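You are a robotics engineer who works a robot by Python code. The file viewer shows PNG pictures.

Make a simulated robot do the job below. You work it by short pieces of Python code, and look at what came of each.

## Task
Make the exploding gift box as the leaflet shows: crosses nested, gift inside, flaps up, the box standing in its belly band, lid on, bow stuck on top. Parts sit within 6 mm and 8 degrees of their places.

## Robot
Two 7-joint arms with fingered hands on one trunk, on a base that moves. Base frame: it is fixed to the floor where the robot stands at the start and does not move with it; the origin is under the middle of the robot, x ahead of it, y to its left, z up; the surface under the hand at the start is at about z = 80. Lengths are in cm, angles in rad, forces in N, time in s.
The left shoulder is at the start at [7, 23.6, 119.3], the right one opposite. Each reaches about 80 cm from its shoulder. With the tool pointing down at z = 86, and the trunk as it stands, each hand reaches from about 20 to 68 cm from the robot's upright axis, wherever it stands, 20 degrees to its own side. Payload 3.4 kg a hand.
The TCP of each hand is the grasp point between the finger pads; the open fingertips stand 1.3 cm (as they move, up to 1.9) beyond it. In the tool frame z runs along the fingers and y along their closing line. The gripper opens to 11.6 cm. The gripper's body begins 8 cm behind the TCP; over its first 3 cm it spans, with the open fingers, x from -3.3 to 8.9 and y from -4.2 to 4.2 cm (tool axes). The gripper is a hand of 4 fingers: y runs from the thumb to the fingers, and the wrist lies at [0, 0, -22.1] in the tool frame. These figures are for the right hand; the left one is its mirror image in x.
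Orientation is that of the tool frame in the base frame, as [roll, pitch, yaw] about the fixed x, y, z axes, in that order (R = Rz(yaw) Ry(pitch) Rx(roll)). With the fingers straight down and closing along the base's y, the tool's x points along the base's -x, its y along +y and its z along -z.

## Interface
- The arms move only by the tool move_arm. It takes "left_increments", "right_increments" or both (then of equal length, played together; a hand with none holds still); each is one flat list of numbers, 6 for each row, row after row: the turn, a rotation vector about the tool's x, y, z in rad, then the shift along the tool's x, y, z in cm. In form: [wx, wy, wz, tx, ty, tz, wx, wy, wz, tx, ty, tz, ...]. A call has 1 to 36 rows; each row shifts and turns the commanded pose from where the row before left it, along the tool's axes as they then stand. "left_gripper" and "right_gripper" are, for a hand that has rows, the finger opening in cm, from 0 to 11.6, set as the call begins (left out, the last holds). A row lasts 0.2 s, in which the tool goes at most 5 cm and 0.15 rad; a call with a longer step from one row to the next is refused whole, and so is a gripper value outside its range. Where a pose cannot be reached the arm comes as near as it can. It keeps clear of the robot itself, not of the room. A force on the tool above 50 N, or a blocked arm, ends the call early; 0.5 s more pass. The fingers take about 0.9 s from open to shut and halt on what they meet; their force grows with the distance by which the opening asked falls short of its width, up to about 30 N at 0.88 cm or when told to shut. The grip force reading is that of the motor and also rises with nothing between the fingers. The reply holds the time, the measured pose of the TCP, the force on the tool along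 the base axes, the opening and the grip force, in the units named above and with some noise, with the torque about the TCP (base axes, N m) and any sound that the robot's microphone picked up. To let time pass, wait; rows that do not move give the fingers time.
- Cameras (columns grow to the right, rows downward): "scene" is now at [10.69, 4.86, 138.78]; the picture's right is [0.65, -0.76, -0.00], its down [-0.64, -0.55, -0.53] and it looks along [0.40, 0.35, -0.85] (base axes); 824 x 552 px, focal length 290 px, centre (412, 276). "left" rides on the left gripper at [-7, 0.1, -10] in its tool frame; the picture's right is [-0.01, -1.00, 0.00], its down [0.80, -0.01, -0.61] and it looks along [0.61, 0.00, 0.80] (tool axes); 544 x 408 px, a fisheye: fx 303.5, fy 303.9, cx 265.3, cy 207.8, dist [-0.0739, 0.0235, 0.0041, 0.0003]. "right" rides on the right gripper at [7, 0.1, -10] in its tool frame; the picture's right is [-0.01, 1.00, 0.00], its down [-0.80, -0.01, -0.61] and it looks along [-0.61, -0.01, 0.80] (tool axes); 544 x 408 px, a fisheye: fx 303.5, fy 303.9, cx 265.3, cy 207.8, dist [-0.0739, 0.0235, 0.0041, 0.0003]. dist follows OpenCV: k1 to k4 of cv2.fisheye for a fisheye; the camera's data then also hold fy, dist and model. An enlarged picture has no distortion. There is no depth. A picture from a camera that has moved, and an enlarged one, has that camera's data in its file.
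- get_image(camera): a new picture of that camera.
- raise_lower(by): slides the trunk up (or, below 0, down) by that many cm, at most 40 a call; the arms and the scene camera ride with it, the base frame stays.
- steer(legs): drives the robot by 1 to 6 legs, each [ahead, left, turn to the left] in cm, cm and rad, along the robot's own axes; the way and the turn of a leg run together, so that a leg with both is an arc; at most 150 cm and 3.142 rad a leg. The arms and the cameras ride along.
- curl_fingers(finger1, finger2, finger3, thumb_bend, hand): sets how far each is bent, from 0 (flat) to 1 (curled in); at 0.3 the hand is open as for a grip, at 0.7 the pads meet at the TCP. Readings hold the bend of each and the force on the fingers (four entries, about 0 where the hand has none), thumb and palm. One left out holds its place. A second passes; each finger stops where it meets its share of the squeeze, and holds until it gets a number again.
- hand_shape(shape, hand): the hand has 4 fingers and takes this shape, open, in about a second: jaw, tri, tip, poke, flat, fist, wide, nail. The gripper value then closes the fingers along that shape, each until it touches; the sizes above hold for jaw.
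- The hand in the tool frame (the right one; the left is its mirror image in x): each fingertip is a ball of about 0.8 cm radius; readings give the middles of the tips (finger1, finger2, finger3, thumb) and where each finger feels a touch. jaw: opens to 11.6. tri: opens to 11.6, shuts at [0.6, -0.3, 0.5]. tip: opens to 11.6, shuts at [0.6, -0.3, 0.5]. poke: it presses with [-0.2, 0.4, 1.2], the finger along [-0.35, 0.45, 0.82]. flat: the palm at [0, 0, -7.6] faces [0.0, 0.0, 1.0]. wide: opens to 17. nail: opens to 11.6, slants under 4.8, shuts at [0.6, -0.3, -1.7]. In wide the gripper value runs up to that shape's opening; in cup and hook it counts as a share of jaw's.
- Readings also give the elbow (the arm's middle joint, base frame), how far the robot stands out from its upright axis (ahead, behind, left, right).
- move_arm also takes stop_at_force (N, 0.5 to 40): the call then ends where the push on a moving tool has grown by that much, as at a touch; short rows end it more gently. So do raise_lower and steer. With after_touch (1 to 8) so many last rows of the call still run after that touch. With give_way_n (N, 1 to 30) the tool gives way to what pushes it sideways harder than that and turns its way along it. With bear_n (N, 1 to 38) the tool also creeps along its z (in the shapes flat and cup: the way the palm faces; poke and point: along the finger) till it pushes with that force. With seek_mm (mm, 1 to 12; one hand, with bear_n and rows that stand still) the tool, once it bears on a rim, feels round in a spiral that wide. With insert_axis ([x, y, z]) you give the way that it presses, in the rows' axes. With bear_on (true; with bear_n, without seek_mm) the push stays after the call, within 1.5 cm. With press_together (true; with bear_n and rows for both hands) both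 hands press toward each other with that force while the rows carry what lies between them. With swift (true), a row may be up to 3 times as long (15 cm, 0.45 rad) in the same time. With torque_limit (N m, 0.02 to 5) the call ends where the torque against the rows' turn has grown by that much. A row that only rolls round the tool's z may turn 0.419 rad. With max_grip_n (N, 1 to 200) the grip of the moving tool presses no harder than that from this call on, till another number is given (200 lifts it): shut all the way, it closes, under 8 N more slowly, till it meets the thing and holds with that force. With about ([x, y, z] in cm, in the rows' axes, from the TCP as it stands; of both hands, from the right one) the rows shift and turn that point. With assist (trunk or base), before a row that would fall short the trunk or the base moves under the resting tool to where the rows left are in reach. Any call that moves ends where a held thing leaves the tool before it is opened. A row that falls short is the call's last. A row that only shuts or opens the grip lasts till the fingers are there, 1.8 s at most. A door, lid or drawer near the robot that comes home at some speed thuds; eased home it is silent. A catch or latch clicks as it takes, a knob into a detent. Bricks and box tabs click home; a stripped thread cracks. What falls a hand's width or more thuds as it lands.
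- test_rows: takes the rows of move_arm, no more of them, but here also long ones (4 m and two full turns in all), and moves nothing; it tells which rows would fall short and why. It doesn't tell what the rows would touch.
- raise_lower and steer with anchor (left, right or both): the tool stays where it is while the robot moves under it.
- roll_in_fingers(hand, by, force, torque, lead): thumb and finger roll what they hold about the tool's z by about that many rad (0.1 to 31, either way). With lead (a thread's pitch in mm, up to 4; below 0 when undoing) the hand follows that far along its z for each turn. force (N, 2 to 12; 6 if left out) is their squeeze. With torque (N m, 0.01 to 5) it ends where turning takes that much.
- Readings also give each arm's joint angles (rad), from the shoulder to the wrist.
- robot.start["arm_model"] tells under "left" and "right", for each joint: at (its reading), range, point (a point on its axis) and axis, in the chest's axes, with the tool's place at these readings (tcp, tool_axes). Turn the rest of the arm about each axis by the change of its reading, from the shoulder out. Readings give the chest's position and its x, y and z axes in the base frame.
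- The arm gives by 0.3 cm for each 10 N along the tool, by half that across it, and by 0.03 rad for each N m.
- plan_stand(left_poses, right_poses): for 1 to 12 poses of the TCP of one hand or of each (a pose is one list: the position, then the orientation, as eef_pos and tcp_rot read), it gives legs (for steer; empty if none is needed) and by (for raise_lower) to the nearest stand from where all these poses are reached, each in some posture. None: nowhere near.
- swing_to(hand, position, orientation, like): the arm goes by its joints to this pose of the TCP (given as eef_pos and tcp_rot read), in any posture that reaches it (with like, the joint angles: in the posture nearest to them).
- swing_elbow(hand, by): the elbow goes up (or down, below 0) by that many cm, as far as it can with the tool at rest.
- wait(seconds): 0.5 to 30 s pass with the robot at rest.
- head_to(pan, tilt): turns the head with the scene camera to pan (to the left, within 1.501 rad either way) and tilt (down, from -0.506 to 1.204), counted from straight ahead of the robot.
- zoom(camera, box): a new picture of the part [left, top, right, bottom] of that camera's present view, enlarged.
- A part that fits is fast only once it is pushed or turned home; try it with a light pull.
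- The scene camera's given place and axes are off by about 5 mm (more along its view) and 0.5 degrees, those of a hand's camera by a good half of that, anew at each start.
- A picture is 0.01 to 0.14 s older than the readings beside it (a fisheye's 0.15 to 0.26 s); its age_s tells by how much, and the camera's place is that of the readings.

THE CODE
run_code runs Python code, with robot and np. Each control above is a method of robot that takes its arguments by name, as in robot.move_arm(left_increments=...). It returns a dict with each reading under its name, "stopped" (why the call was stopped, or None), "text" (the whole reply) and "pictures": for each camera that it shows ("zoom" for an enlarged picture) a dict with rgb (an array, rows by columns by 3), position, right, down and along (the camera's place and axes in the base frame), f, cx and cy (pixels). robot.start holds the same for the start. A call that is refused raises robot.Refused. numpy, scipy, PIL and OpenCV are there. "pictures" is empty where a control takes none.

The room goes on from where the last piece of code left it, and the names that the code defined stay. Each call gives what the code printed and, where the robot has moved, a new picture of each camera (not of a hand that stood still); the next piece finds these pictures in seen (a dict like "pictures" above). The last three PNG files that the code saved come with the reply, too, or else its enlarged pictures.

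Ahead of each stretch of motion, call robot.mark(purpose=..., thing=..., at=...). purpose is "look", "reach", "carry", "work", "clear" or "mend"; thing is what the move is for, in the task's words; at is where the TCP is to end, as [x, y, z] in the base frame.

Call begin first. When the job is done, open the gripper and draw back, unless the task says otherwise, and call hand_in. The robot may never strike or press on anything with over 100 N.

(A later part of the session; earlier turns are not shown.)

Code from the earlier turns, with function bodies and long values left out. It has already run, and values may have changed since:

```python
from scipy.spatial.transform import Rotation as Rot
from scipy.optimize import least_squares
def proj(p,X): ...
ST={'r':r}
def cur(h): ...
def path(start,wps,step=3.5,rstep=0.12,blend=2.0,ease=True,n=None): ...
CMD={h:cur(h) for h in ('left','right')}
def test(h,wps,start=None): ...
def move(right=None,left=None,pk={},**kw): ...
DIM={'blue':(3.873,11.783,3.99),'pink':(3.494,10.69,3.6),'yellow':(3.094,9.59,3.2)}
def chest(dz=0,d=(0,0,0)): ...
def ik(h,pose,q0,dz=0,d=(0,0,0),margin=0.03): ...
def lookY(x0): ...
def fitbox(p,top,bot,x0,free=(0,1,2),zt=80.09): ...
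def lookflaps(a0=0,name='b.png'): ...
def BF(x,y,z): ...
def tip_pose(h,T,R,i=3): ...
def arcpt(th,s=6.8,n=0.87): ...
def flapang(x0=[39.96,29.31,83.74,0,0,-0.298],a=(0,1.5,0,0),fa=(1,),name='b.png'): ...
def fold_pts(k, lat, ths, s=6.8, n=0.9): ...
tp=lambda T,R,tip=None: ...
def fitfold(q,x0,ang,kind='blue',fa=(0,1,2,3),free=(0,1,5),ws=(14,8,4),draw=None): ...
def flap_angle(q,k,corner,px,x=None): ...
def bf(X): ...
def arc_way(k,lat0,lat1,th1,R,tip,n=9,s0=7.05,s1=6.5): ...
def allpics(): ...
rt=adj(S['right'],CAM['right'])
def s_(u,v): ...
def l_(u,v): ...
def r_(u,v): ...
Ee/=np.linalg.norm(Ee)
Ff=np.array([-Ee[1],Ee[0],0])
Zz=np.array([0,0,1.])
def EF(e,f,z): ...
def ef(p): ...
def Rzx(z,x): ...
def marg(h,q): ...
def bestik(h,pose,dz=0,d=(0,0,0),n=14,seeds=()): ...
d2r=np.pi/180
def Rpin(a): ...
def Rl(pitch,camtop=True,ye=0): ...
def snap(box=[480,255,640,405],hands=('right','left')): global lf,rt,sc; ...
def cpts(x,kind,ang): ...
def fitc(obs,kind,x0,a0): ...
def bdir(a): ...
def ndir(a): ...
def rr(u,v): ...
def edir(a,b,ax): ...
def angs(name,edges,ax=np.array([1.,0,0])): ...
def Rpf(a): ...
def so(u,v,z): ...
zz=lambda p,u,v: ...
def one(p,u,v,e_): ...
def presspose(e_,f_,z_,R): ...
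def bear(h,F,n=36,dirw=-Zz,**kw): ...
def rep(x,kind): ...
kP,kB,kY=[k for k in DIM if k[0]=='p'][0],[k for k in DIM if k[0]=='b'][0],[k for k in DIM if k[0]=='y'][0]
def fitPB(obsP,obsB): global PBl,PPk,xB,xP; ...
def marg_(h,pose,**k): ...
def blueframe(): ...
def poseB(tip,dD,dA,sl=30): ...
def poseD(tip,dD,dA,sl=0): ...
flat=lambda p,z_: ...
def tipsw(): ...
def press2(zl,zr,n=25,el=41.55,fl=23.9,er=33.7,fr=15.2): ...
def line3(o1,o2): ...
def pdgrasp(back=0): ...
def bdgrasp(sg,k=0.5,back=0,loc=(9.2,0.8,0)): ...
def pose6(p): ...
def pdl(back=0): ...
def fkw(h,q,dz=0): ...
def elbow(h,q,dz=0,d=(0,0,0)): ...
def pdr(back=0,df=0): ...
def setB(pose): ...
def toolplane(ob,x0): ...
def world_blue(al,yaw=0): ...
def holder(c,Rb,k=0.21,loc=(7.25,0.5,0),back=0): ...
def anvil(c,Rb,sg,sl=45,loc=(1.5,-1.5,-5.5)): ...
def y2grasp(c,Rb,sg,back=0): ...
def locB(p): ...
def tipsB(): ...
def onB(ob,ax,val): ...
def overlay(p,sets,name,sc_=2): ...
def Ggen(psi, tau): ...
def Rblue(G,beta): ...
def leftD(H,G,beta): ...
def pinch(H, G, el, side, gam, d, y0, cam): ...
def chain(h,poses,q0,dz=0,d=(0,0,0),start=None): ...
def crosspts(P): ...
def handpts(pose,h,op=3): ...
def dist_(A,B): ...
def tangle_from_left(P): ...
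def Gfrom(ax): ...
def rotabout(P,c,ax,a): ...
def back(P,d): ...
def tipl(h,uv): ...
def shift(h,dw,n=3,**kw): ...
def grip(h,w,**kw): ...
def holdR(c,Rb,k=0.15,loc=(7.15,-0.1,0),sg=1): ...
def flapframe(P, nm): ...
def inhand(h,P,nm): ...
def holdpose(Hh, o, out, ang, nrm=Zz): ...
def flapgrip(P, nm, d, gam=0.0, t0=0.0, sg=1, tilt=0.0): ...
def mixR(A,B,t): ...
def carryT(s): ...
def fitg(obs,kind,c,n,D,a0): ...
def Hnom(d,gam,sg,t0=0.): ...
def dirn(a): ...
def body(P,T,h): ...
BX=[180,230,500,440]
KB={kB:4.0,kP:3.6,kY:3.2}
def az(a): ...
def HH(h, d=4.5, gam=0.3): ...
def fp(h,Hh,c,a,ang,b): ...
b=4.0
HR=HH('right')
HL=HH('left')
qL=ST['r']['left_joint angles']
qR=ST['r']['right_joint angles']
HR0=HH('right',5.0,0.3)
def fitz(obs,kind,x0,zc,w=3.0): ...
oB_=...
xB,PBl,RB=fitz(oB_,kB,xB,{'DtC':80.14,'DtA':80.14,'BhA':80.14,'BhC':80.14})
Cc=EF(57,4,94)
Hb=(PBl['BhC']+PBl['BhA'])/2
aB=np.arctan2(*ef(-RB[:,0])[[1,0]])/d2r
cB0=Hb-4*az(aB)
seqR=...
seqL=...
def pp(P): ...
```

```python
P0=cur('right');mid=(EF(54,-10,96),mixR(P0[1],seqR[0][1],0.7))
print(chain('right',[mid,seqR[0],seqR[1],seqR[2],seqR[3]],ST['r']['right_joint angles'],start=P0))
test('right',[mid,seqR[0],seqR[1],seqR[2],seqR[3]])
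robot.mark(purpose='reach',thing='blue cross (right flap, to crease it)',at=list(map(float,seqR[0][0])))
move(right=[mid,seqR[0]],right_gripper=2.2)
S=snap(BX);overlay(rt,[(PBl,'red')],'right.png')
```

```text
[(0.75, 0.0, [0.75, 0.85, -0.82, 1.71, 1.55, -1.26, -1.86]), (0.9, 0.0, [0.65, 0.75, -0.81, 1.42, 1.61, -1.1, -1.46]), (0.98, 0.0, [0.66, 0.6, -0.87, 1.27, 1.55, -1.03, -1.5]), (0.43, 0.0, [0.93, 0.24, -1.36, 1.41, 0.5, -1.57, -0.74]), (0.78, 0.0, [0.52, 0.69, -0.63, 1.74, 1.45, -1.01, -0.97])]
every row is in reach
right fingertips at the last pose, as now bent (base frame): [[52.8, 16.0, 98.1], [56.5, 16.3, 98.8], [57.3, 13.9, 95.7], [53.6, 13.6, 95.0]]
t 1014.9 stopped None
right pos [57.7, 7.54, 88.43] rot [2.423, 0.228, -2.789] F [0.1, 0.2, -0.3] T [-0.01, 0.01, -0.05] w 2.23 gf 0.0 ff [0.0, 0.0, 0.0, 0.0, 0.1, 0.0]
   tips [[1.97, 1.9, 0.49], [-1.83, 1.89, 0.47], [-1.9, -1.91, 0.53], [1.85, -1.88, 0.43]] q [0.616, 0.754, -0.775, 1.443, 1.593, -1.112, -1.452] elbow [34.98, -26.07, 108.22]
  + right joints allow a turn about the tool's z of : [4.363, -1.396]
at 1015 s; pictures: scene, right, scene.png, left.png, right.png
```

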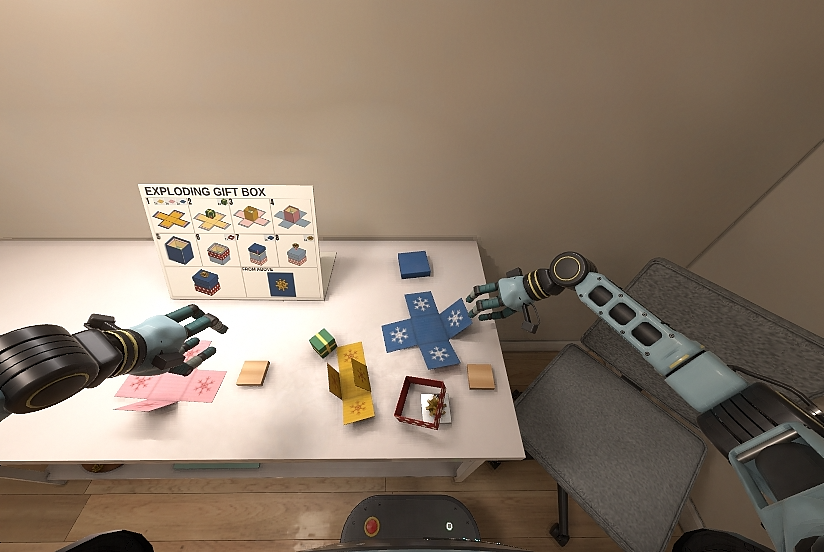

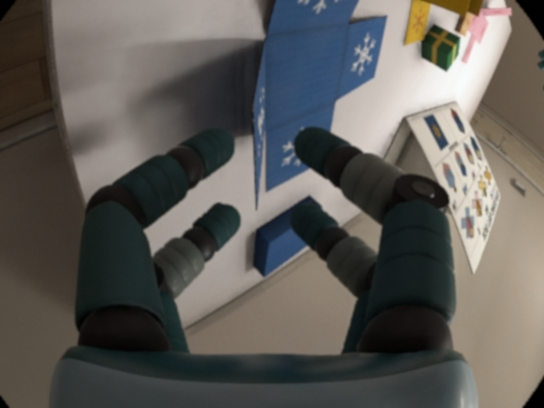

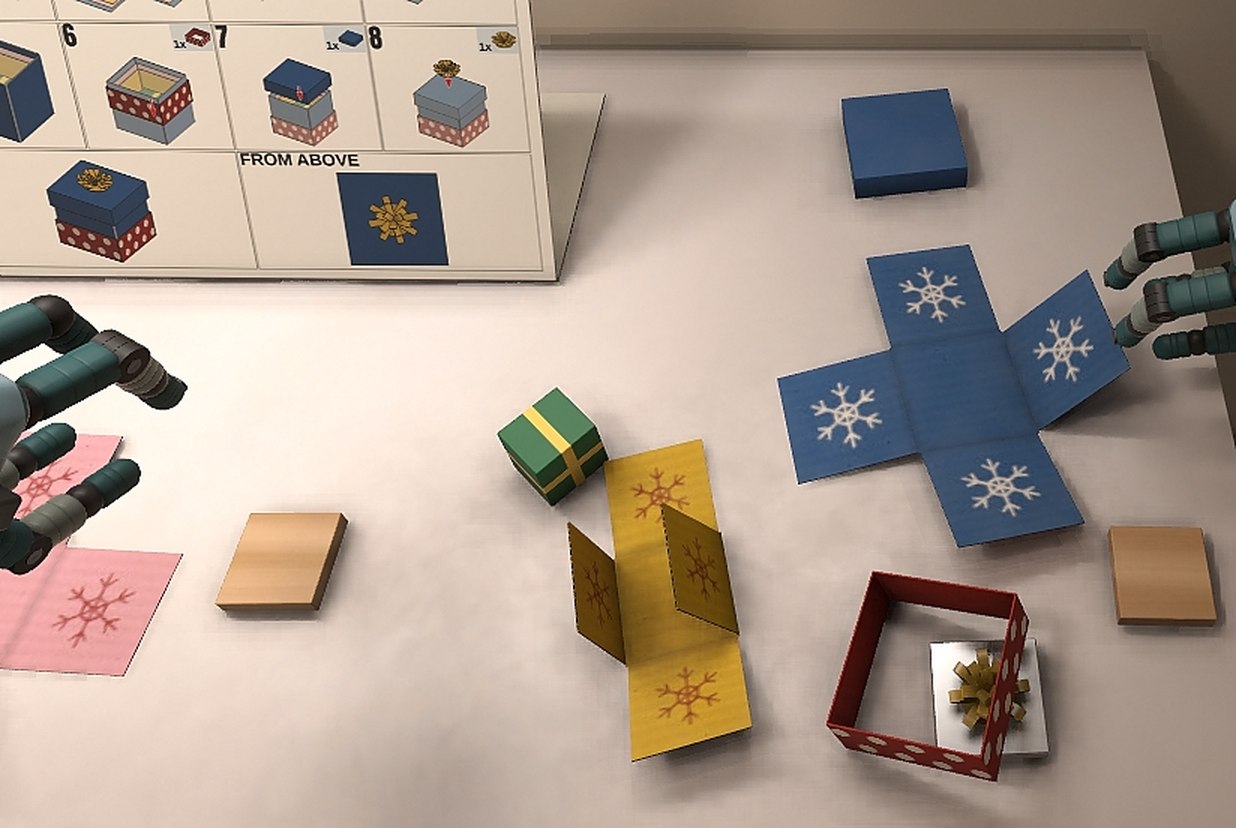

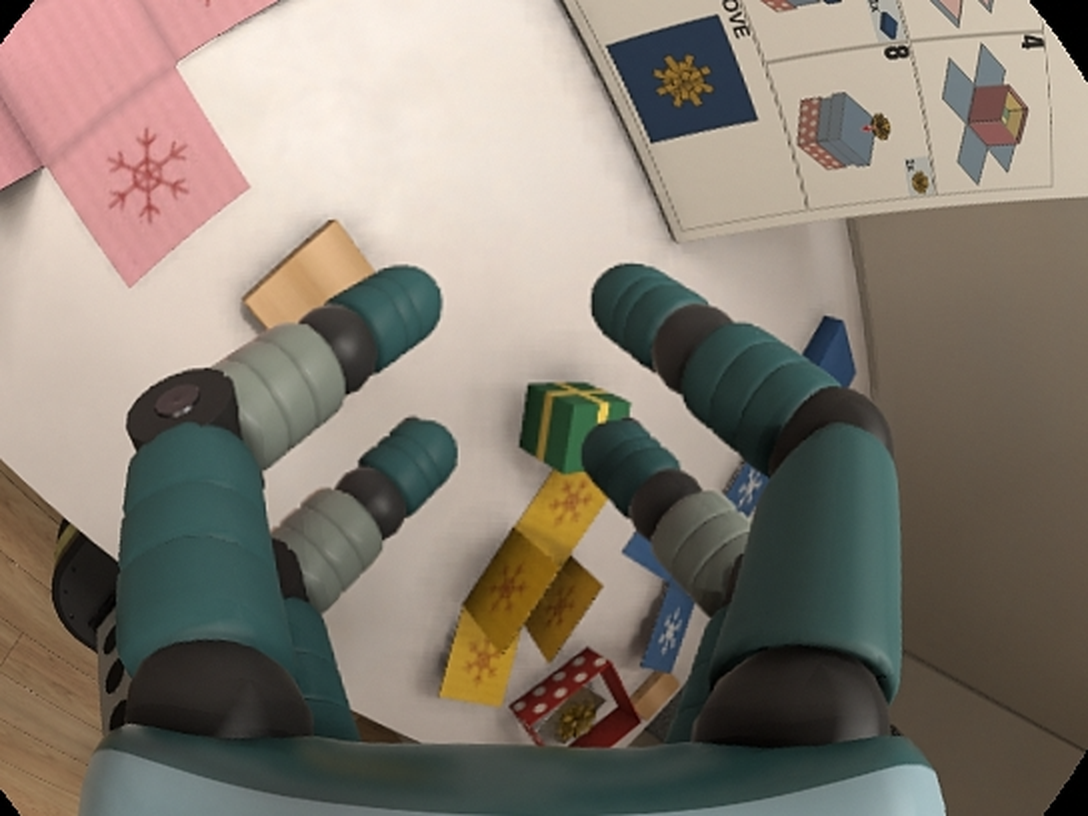

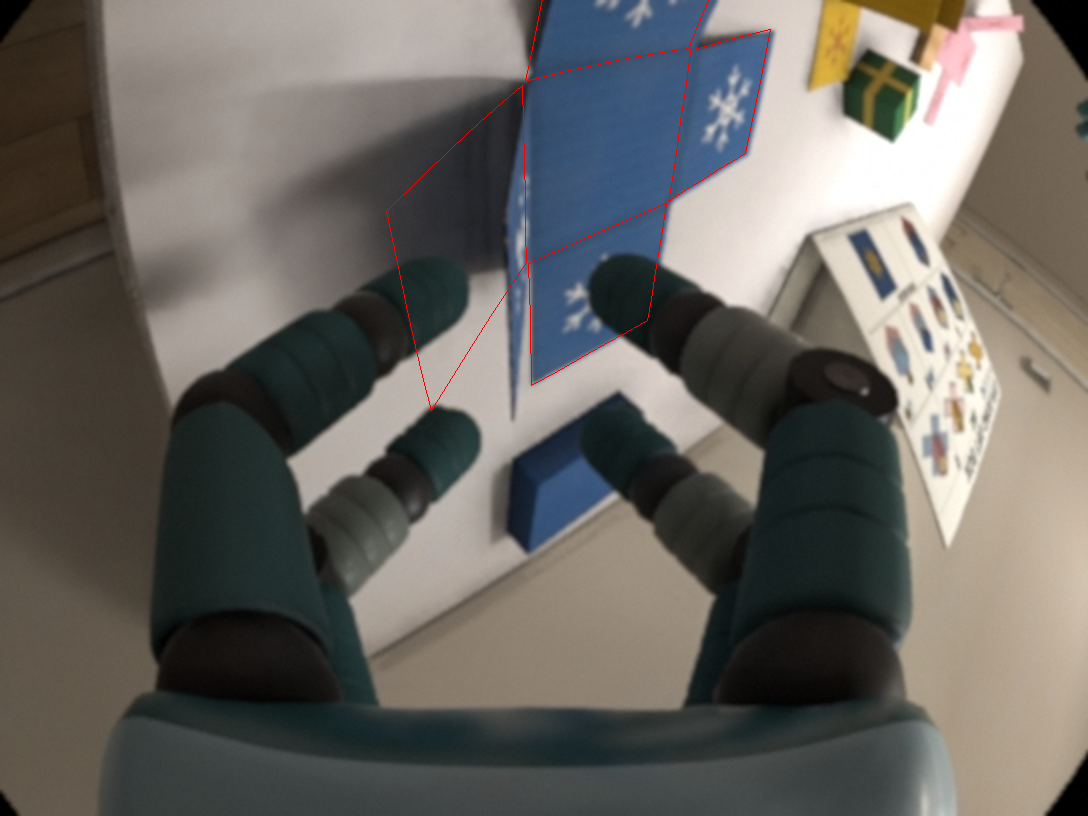

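```python
obs={'BtA':[r_(504,222),s_(1130,368)],'BtC':[r_(513,420),s_(1088,270)],'BhA':[r_(526,82),s_(1040,431)],'CtB':[r_(532,384),s_(968,245)],'CtD':[r_(648,321),s_(867,258)],'DtC':[r_(747,153),s_(778,379)],'DtA':[r_(771,30),s_(798,483)],'AtD':[s_(959,547)],'AtB':[s_(1083,522)],'ChD':[r_(668,203),s_(889,349)],'BhC':[s_(1003,333)]}
xB,PBl,RB=fitz(obs,kB,xB,{'BhA':80.14,'BhC':80.14,'DtA':80.14,'DtC':80.14})
o,F=flapframe(PBl,'B');print(ef(o),np.degrees(np.arcsin(F[2,0])),np.degrees(np.arctan2(F[:,0]@Ff,F[:,0]@Ee)))
print(np.linalg.inv(F)@(seqR[1][0]-o),F.T@seqR[1][1])
```

```text
0.19 0.04
blue c [56.57 -0.41 80.49] n [ 0.02 -0.09  1.  ] D [-0.21  0.97  0.09] ang DABC [-10.  18.  51.   1.]
   {'DhC': [59.5, 4.3, 80.8], 'DhA': [51.9, 2.6, 80.8], 'BhC': [61.2, -3.5, 80.1], 'BhA': [53.6, -5.1, 80.1], 'DtC': [57.8, 11.9, 80.1], 'DtA': [50.3, 10.2, 80.1], 'CtD': [67.2, 5.9, 80.9], 'CtB': [68.9, -1.6, 80.2]}
[57.43 -4.29 80.14] 46.29166450179646 -77.59121543612906
[5.07 0.11 0.23] [[-0.29 -0.06 -0.95]
 [-0.96 -0.    0.29]
 [-0.02  1.   -0.06]]
at 1015 s; pictures: none, as the robot has not moved
```

```python
oB=o.copy();outB=az(-77.6)
G=holdpose(HR0,oB,outB,47.5*d2r)
robot.mark(purpose='reach',thing='blue cross (right flap)',at=list(map(float,G[0])))
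move(right=[G],pk=dict(step=2.0),stop_at_force=6)
grip('right',0,max_grip_n=16)
S=snap(BX,hands=('right',));overlay(rt,[(PBl,'red')],'right.png')
```

```text
t 1017.8 stopped None
right pos [57.38, 11.62, 84.02] rot [2.376, 0.223, -2.804] F [-0.6, 0.5, -0.7] T [-0.01, -0.02, 0.0] w 2.23 gf 0.1 ff [0.1, 0.1, 0.0, 0.0, 0.0, 0.0]
   tips [[1.97, 1.9, 0.49], [-1.83, 1.89, 0.47], [-1.9, -1.91, 0.53], [1.85, -1.88, 0.43]] q [0.606, 0.597, -0.808, 1.274, 1.569, -1.038, -1.532] elbow [35.24, -22.25, 105.78]
  + right joints allow a turn about the tool's z of : [4.538, -1.396]
right w 0.0 [13.7, 13.1, 13.5, 0.0, 13.4, 0.0] F [0.4, 0.0, -0.5] None
at 1019 s; pictures: scene, right, scene.png, right.png
```

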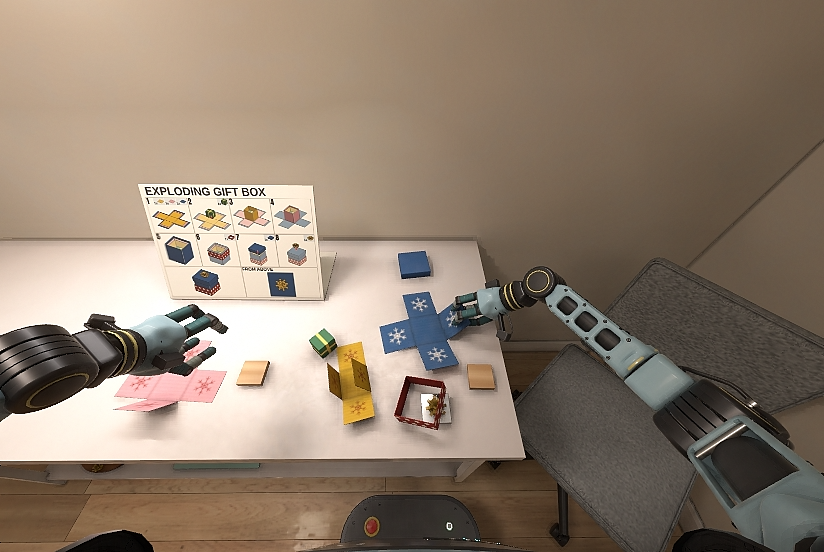

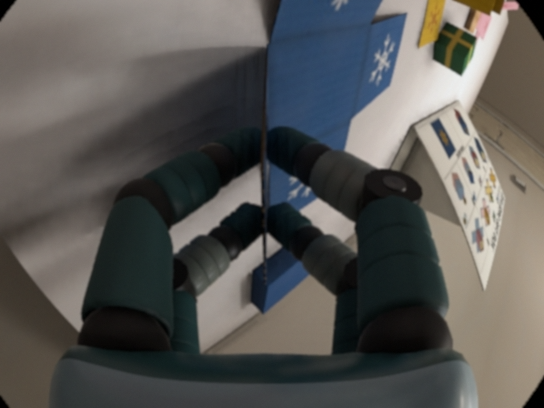

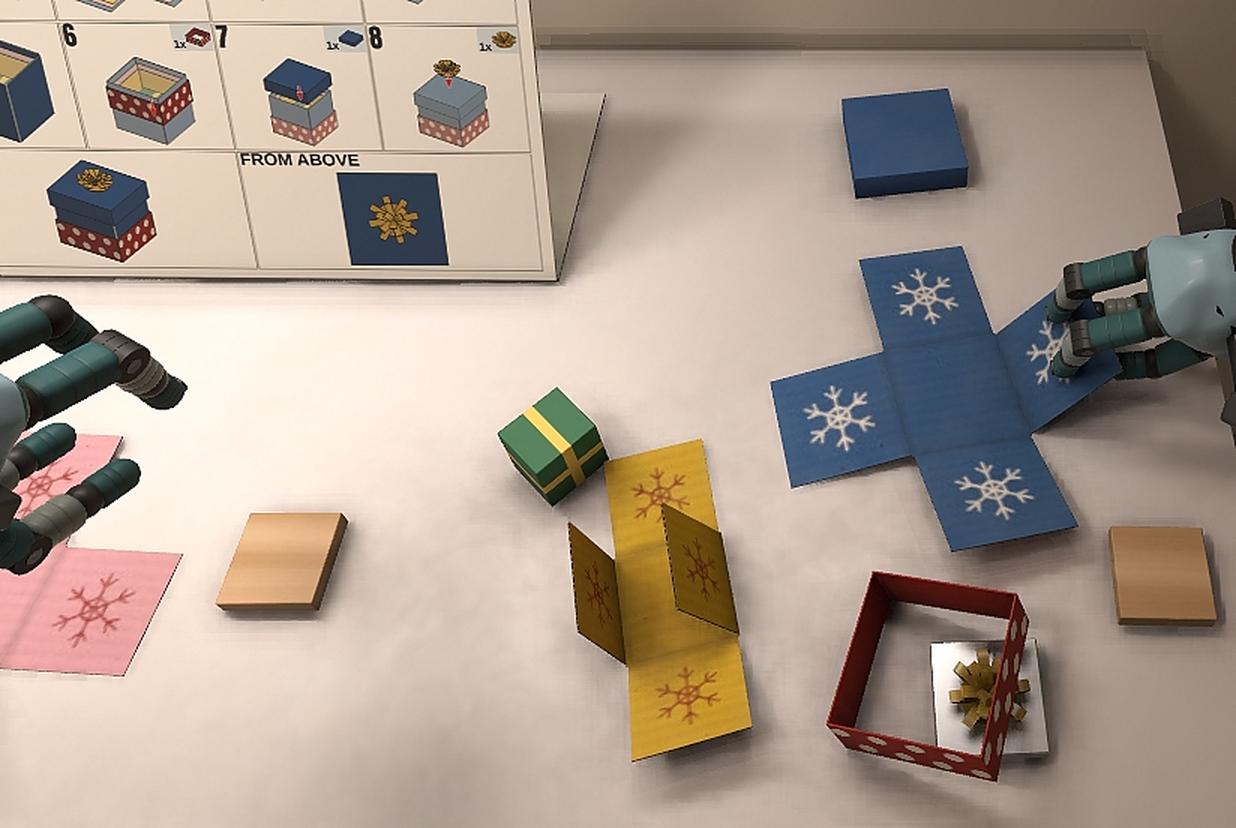

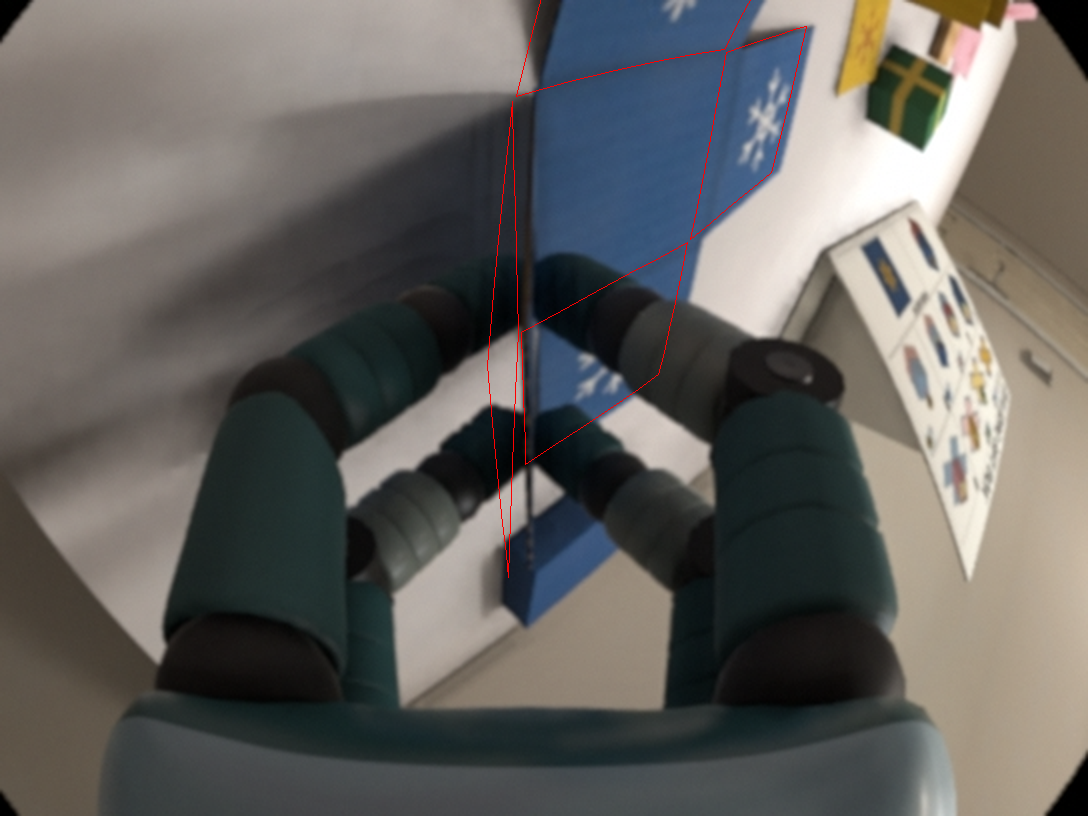

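```python
obs={'BtA':[s_(1124,370)],'BtC':[r_(531,568)],'BhA':[r_(537,92),s_(1033,434)],'CtB':[s_(962,246)],'CtD':[s_(860,260)],'DtC':[r_(779,171),s_(770,382)],'DtA':[r_(813,27),s_(792,487)],'AtD':[s_(953,551)],'AtB':[s_(1077,526)],'ChD':[r_(703,237),s_(882,352)],'BhC':[s_(996,335)]}
xB,PBl,RB=fitz(obs,kB,xB,{'BhA':80.14,'BhC':80.14,'DtA':80.14,'DtC':80.14})
Hr=inhand('right',PBl,'B');print(Hr)
oB,F=flapframe(PBl,'B');aB=np.degrees(np.arctan2(F[:,0]@Ff,F[:,0]@Ee));print(ef(oB),aB)
# the flap lies in the hand's mid plane
Hr=Hnom(Hr[0][0],np.arctan2(-Hr[1][1,2],-Hr[1][0,2]),1,Hr[0][1]);print(Hr)
p,R=cur('right');Fh=R@Hr[1].T;oh=p-Fh@Hr[0];print('hinge from hand',ef(oh),np.degrees(np.arcsin(Fh[2,0])),Fh[:,1])
```

```text
0.19 0.06
blue c [56.37  0.07 80.56] n [ 0.02 -0.1   0.99] D [-0.22  0.97  0.1 ] ang DABC [-12.  17.  53.   1.]
   {'DhC': [59.3, 4.8, 81.0], 'DhA': [51.7, 3.1, 81.0], 'BhC': [61.0, -3.0, 80.2], 'BhA': [53.5, -4.6, 80.2], 'DtC': [57.6, 12.4, 80.2], 'DtA': [50.0, 10.7, 80.2], 'CtD': [67.0, 6.4, 81.1], 'CtB': [68.7, -1.1, 80.3]}
(array([ 5.33,  0.05, -0.02]), array([[-0.3 , -0.01, -0.95],
       [-0.95, -0.  ,  0.3 ],
       [-0.  ,  1.  , -0.01]]))
[57.24 -3.81 80.15] -77.51263535106372
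(array([5.33, 0.05, 0.  ]), array([[-0.3 ,  0.  , -0.95],
       [-0.95,  0.  ,  0.3 ],
       [ 0.  ,  1.  , -0.  ]]))
hinge from hand [57.25 -3.86 80.1 ] 47.4831192748699 [0.85 0.52 0.  ]
at 1019 s; pictures: none, as the robot has not moved
```

```python
W=[holdpose(Hr,oB+Zz*min(0.3,0.3*(a-47)/15),az(aB),a*d2r) for a in (55,63,71,79,87,95,103,110)]
print(chain('right',W[-1:],ST['r']['right_joint angles'],start=cur('right')))
robot.mark(purpose='work',thing='blue cross: crease the right flap',at=list(map(float,W[-1][0])))
move(right=W,pk=dict(blend=0.3,rstep=0.11),stop_at_force=10)
S=snap(BX,hands=('right',))
```

```text
[(0.4, 0.0, [0.91, 0.23, -1.33, 1.42, 0.47, -1.6, -0.74])]
t 1022.6 stopped None
right pos [54.32, 16.44, 85.56] rot [-2.778, 0.286, -2.49] F [0.7, -0.2, -0.7] T [0.01, 0.05, -0.07] w 0.0 gf 15.9 ff [14.4, 14.1, 14.3, 0.1, 14.2, 0.1]
   tips [[1.89, 0.54, 0.38], [-1.91, 0.66, 0.39], [-1.93, -0.52, 0.34], [1.93, -0.48, 0.32]] q [0.953, 0.244, -1.388, 1.445, 0.524, -1.593, -0.695] elbow [39.04, -10.85, 108.79]
  + right_touch : [[1.89, 0.11, 0.41], [-1.95, 0.03, 0.39], [-1.87, 0.01, 0.41], [1.92, 0.01, 0.28]]
  + right joints allow a turn about the tool's z of : [3.665, -2.618]
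at 1023 s; pictures: scene, right, scene.png, right.png
```

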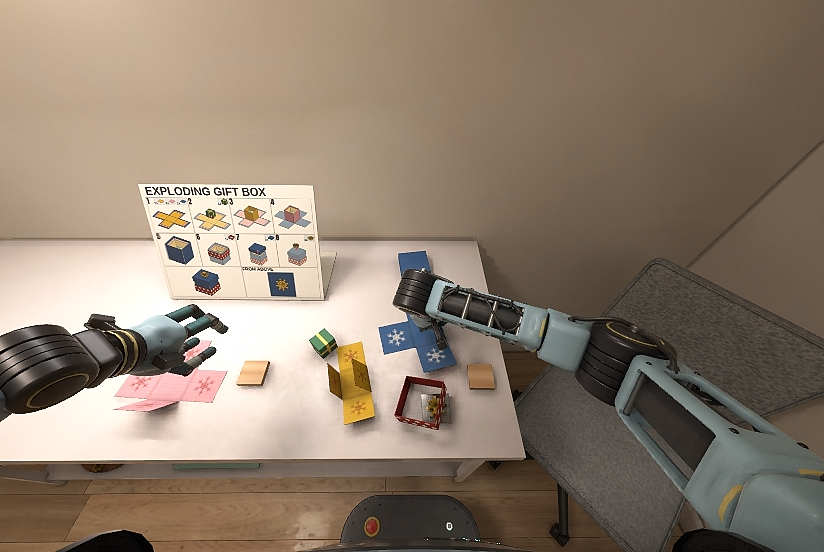

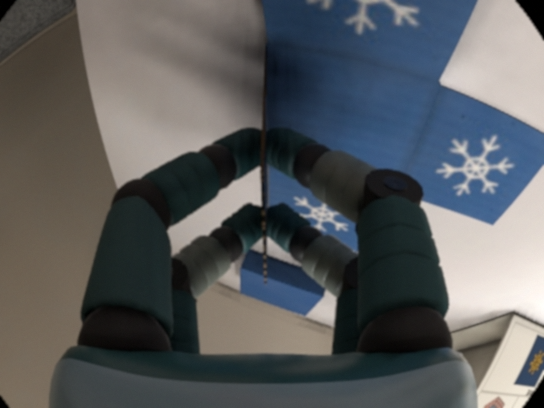

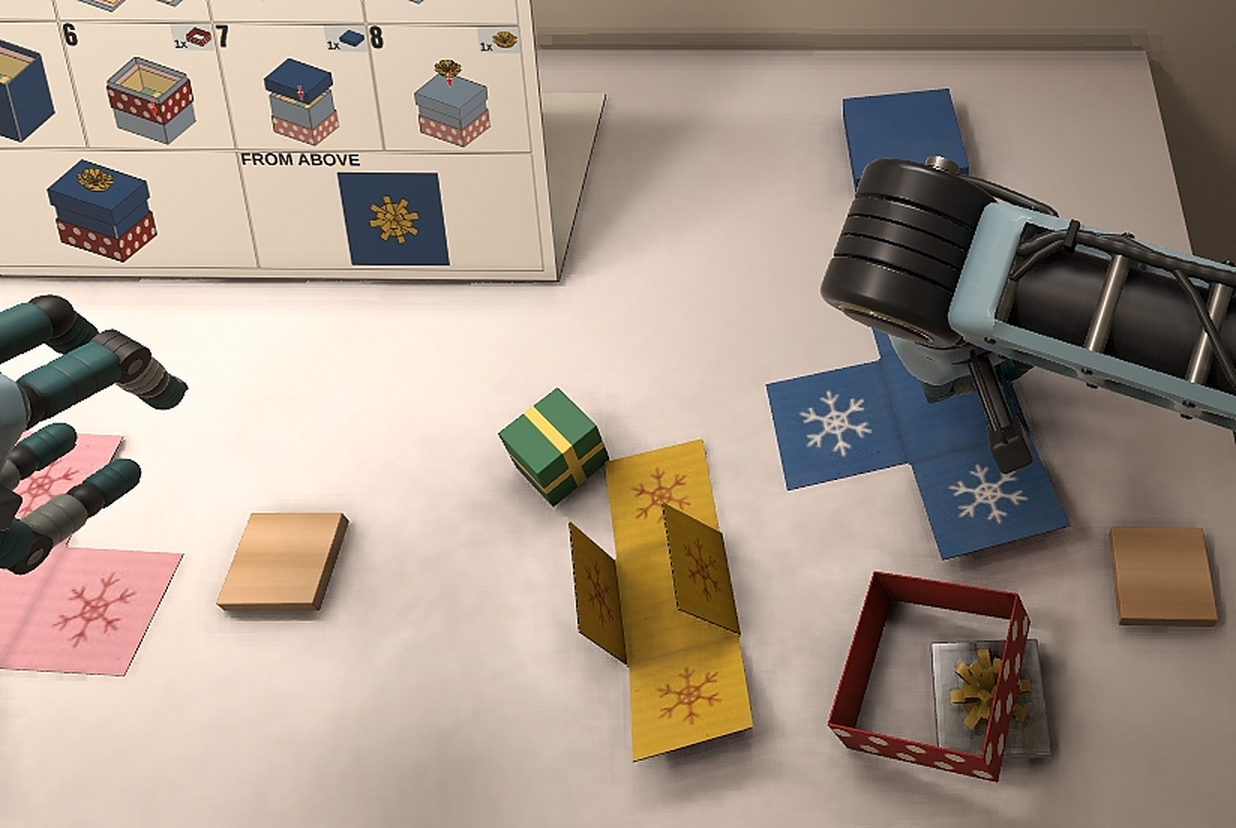

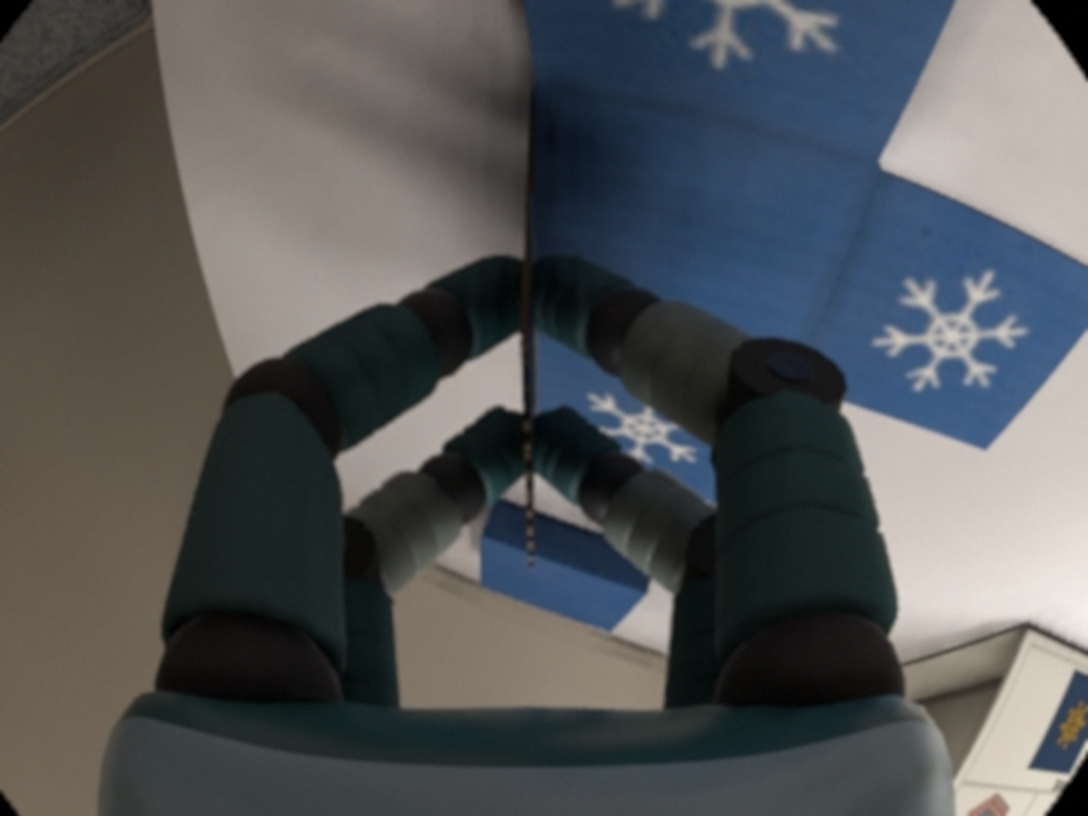

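```python
bB=4.0
WR=[holdpose(Hr,oB+Zz*0.6,az(aB),85*d2r),holdpose(Hr,oB+Zz*3,az(aB-3),60*d2r),fp('right',Hr,Cc,-90,40,bB)]
PL0=cur('left');WL=[(EF(50,30,97),mixR(PL0[1],seqL[0][1],0.55)),back(seqL[0],1.0)]
print(chain('right',WR,ST['r']['right_joint angles'],start=cur('right')))
print(chain('left',WL+seqL[1:4],ST['r']['left_joint angles'],start=PL0))
test('left',WL+seqL[1:4]);test('right',WR)
print(len(path(CMD['left'],WL)))
```

```text
[(0.71, 0.0, [0.85, 0.51, -1.16, 1.57, 0.82, -1.29, -0.86]), (0.93, 0.0, [0.7, 0.66, -0.91, 1.54, 1.26, -1.07, -1.12]), (0.76, 0.0, [0.6, 0.76, -0.72, 1.75, 1.47, -0.97, -0.93])]
[(0.46, 0.0, [1.13, 1.34, -1.45, 1.67, 2.33, -1.08, -2.55]), (0.3, 0.0, [0.23, 0.76, -0.54, 1.36, 2.56, -1.04, -1.91]), (0.39, 0.0, [0.34, 0.61, -0.64, 1.34, 2.47, -0.91, -1.87]), (0.3, 0.0, [1.48, 0.08, -1.66, 1.36, 1.12, -1.71, -0.32]), (0.73, 0.0, [0.92, 0.93, -1.22, 1.79, 1.68, -0.63, -0.88])]
left hand would fall short: row 4, 5 (row 4: the arm would meet the other arm; short by 2.6 cm and 0.698 rad; another posture of the arm reaches the last pose; with assist the robot looks for a place from which the rows are in reach)
left fingertips at the last pose, as now bent (base frame): [[49.2, 26.7, 98.0], [52.4, 28.8, 98.6], [51.6, 31.2, 95.1], [48.4, 29.2, 94.4]]
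every row is in reach
right fingertips at the last pose, as now bent (base frame): [[53.2, 15.0, 97.3], [56.9, 15.4, 98.0], [57.1, 14.7, 97.2], [53.4, 14.3, 96.5]]
27
at 1023 s; pictures: scene
```

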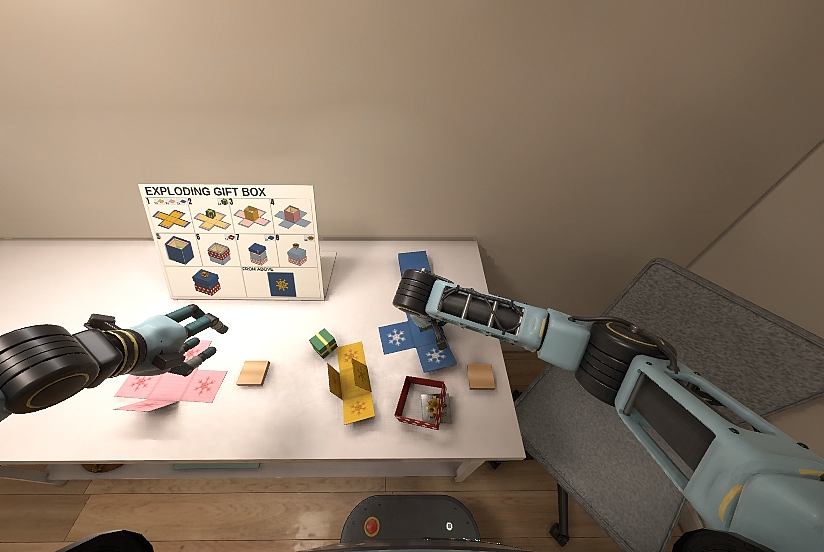

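```python
ps=path(CMD['left'],WL)
for P in ps[::3]:
    pts,r=handpts(P,'left');print(ef(P[0]).round(1),'wrist',ef(pts[-2]).round(1),'cam',ef(pts[-1]).round(1),'zmin',(pts[:,2]-r).min().round(1))
zm=min((handpts(P,'left')[0][:,2]-handpts(P,'left')[1]).min() for P in ps)
if zm>88:
    robot.mark(purpose='carry',thing='blue cross (to the other hand, to crease the opposite flap)',at=list(map(float,WR[-1][0])))
    move(right=WR,left=WL,left_gripper=4.0)
    S=snap(BX)
```

```text
[45.7 41.  98.1] wrist [ 33.   43.5 115.8] cam [ 42.8  48.4 107.3] zmin 95.3
[46.6 38.6 97.8] wrist [ 37.6  43.4 117.3] cam [ 44.4  47.4 105.9] zmin 95.4
[47.6 36.1 97.6] wrist [ 41.9  44.  117.3] cam [ 45.5  46.2 104.1] zmin 95.1
[48.6 33.7 97.4] wrist [ 45.7  45.  116. ] cam [ 46.   44.6 102.1] zmin 95.1
[49.5 31.2 97.1] wrist [ 48.5  46.1 113.4] cam [ 46.1  42.6 100.1] zmin 94.2
[50.6 28.7 96.6] wrist [ 50.2  46.6 109.4] cam [45.9 39.9 98.1] zmin 93.2
[51.8 26.2 95.8] wrist [ 50.9  46.3 104.7] cam [45.6 36.6 96.2] zmin 91.9
[53.  23.6 95. ] wrist [50.3 44.9 99.8] cam [45.2 33.  94.8] zmin 90.1
[54.2 21.  94.3] wrist [48.8 42.3 95.3] cam [45.  29.  94.1] zmin 88.8
t 1028.5 stopped None
right pos [55.2, 14.53, 97.44] rot [2.242, 0.193, -3.051] F [-0.2, -0.3, 0.1] T [0.0, 0.02, -0.02] w 0.0 gf 16.3 ff [13.7, 14.5, 14.6, 0.0, 13.6, 0.0]
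   tips [[1.89, 0.54, 0.38], [-1.91, 0.66, 0.39], [-1.93, -0.52, 0.34], [1.93, -0.48, 0.32]] q [0.614, 0.785, -0.757, 1.773, 1.492, -0.937, -0.925] elbow [35.0, -26.75, 108.46]
left pos [45.27, 36.59, 94.0] rot [1.566, 0.0, 0.627] F [0.7, 0.3, 0.3] T [-0.03, -0.03, -0.01] w 4.01 gf 0.2 ff [0.0, 0.0, 0.1, 0.0, 0.1, 0.0]
   tips [[-1.83, 2.82, 0.41], [1.87, 2.73, 0.37], [1.8, -2.77, 0.49], [-1.88, -2.81, 0.51]] q [0.367, 0.899, -0.826, 1.382, 2.848, -0.976, -2.077] elbow [4.74, 53.12, 107.28]
  + right_touch : [[1.9, 0.07, 0.37], [-1.93, 0.06, 0.42], [-1.9, -0.01, 0.38], [1.93, -0.05, 0.32]]
  + left joints allow a turn about the tool's z of : [1.222, -5.061]
  + right joints allow a turn about the tool's z of : [4.014, -2.094]
at 1028 s; pictures: scene, right, left, scene.png, right.png, left.png
```

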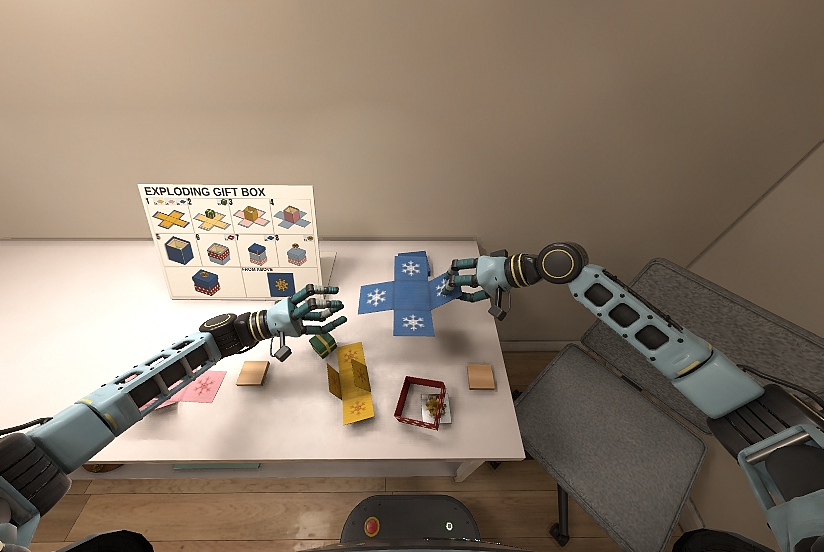

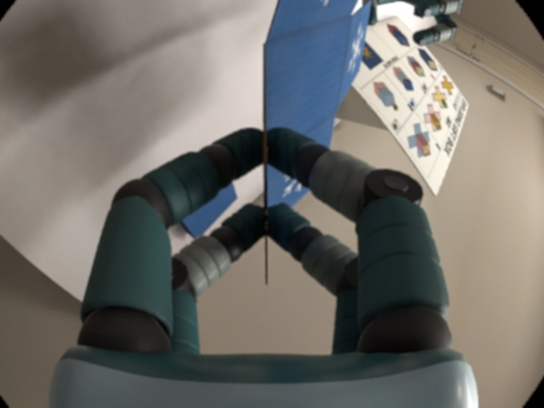

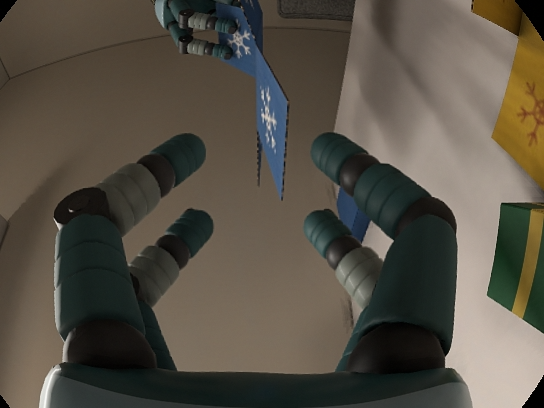

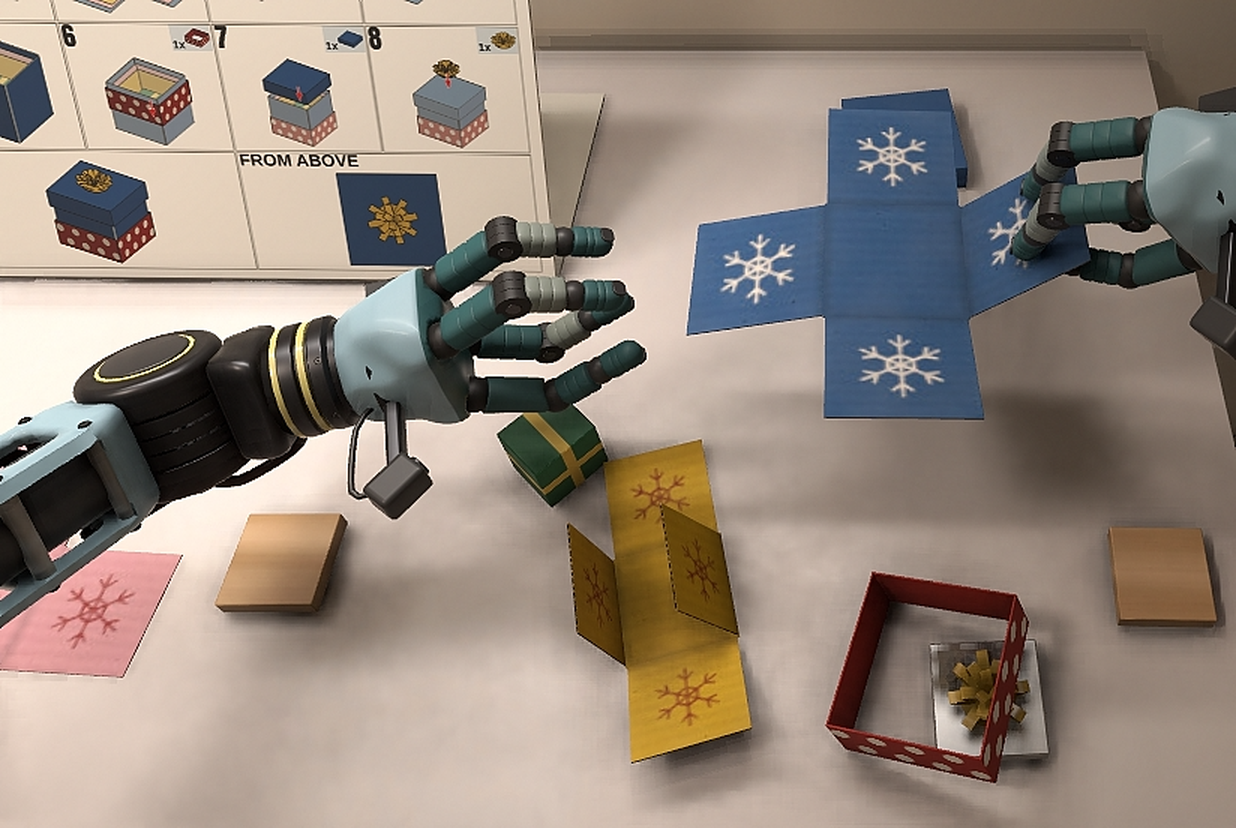

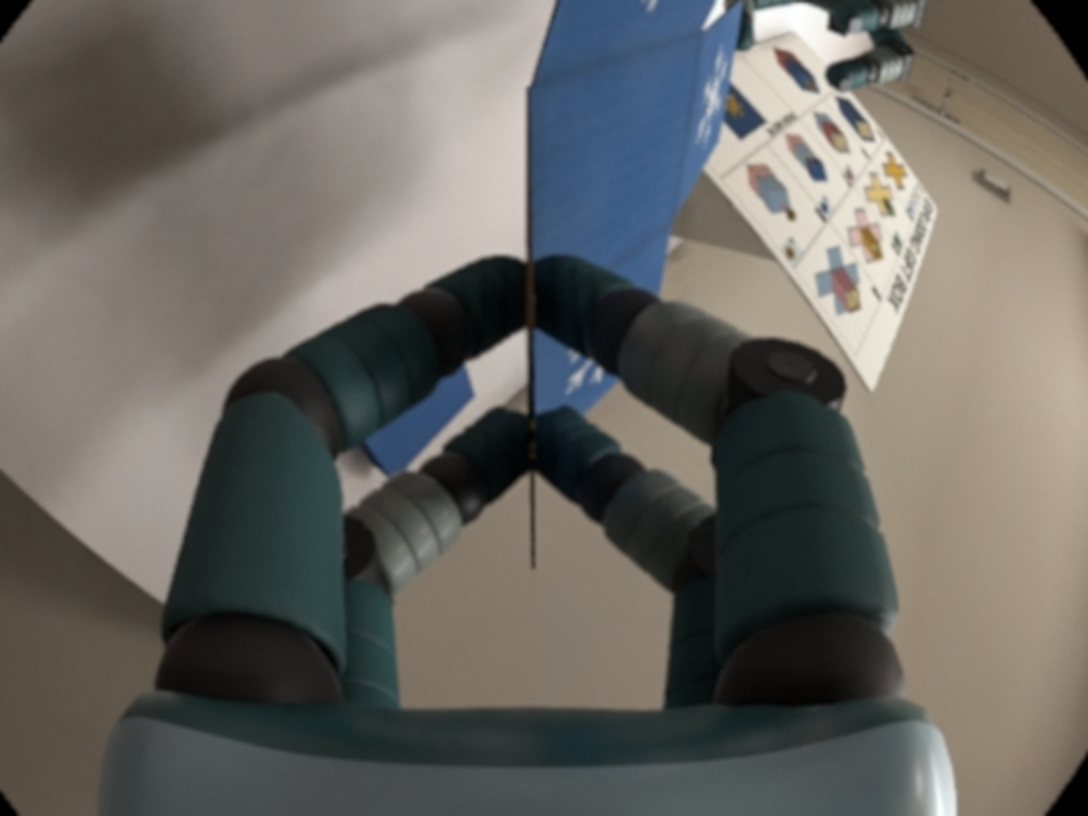

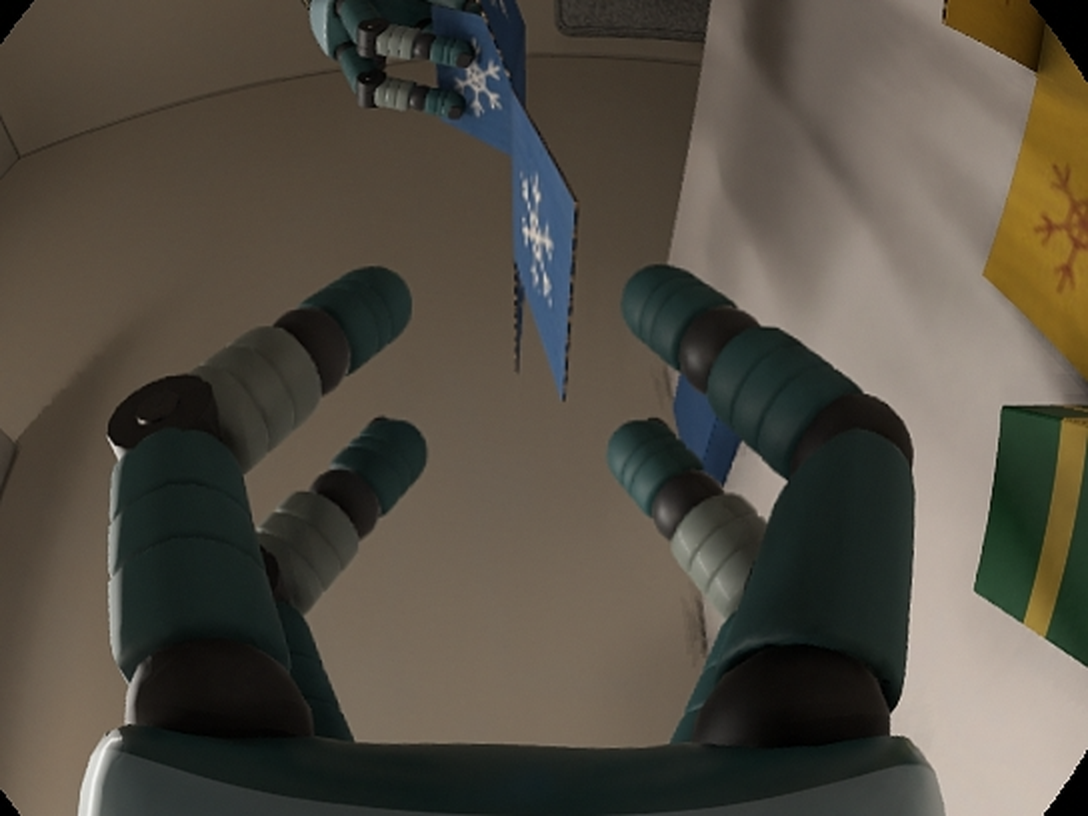

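```python
obs={'DtC':[s_(698,224),l_(564,401)],'DtA':[s_(688,334),l_(577,203)],'DhC':[s_(826,205)],'DhA':[s_(823,316),r_(703,30)],'CtD':[s_(829,109),l_(518,372)],'CtB':[s_(951,110)],'ChB':[s_(959,206)],'AtD':[s_(825,417)],'AtB':[s_(983,419)],'AhB':[s_(970,317)],'BtA':[s_(1090,262)],'BhA':[r_(531,88)],'BtC':[r_(533,568)]}
xB,PBl,RB=fitg(obs,kB,Cc,Zz,Ff,[-10,16,40,0])
print(inhand('right',PBl,'B'),Hr)
GL=flapgrip(PBl,'D',5.0,0.3);print(pp(GL))
o,F=flapframe(PBl,'D');print(ef(o),F)
print(chain('left',[GL],ST['r']['left_joint angles'],start=cur('left')));test('left',[GL])
```

```text
[0.13 0.17 0.08 0.01 0.01 0.04 0.14 0.05 0.21 0.14 0.02 0.06 0.03 0.12 0.12 0.09 0.07]
blue c [56.92  4.09 94.42] n [-0.01 -0.05  1.  ] D [-0.    1.    0.05] ang DABC [-16.  18.  42.  -1.]
   {'DhC': [60.8, 8.1, 94.7], 'DhA': [53.0, 8.1, 94.6], 'BhC': [60.8, 0.1, 94.3], 'BhA': [53.1, 0.1, 94.2], 'DtC': [60.8, 15.7, 92.9], 'DtA': [53.0, 15.7, 92.8], 'CtD': [68.7, 8.0, 94.7], 'CtB': [68.7, 0.2, 94.3]}
(array([ 5.14,  0.04, -0.06]), array([[-0.29, -0.01, -0.96],
       [-0.96,  0.01,  0.29],
       [ 0.01,  1.  , -0.01]])) (array([5.33, 0.05, 0.  ]), array([[-0.3 ,  0.  , -0.95],
       [-0.95,  0.  ,  0.3 ],
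       [ 0.  ,  1.  , -0.  ]]))
p [56.92 12.95 93.49] z [ 0.29 -0.93  0.22] y [-0.01  0.22  0.97] x [ 0.96  0.29 -0.05]
[56.92  8.08 94.61] [[-0.31 -0.95 -0.08]
 [ 0.92 -0.32  0.21]
 [-0.22 -0.01  0.97]]
[(0.3, 0.0, [0.32, 0.44, -0.52, 1.1, 2.56, -1.15, -2.0])]
every row is in reach
left fingertips at the last pose, as now bent (base frame): [[48.1, 29.8, 96.4], [51.2, 32.0, 96.3], [51.7, 30.7, 90.8], [48.6, 28.5, 91.0]]
at 1028 s; pictures: scene
```

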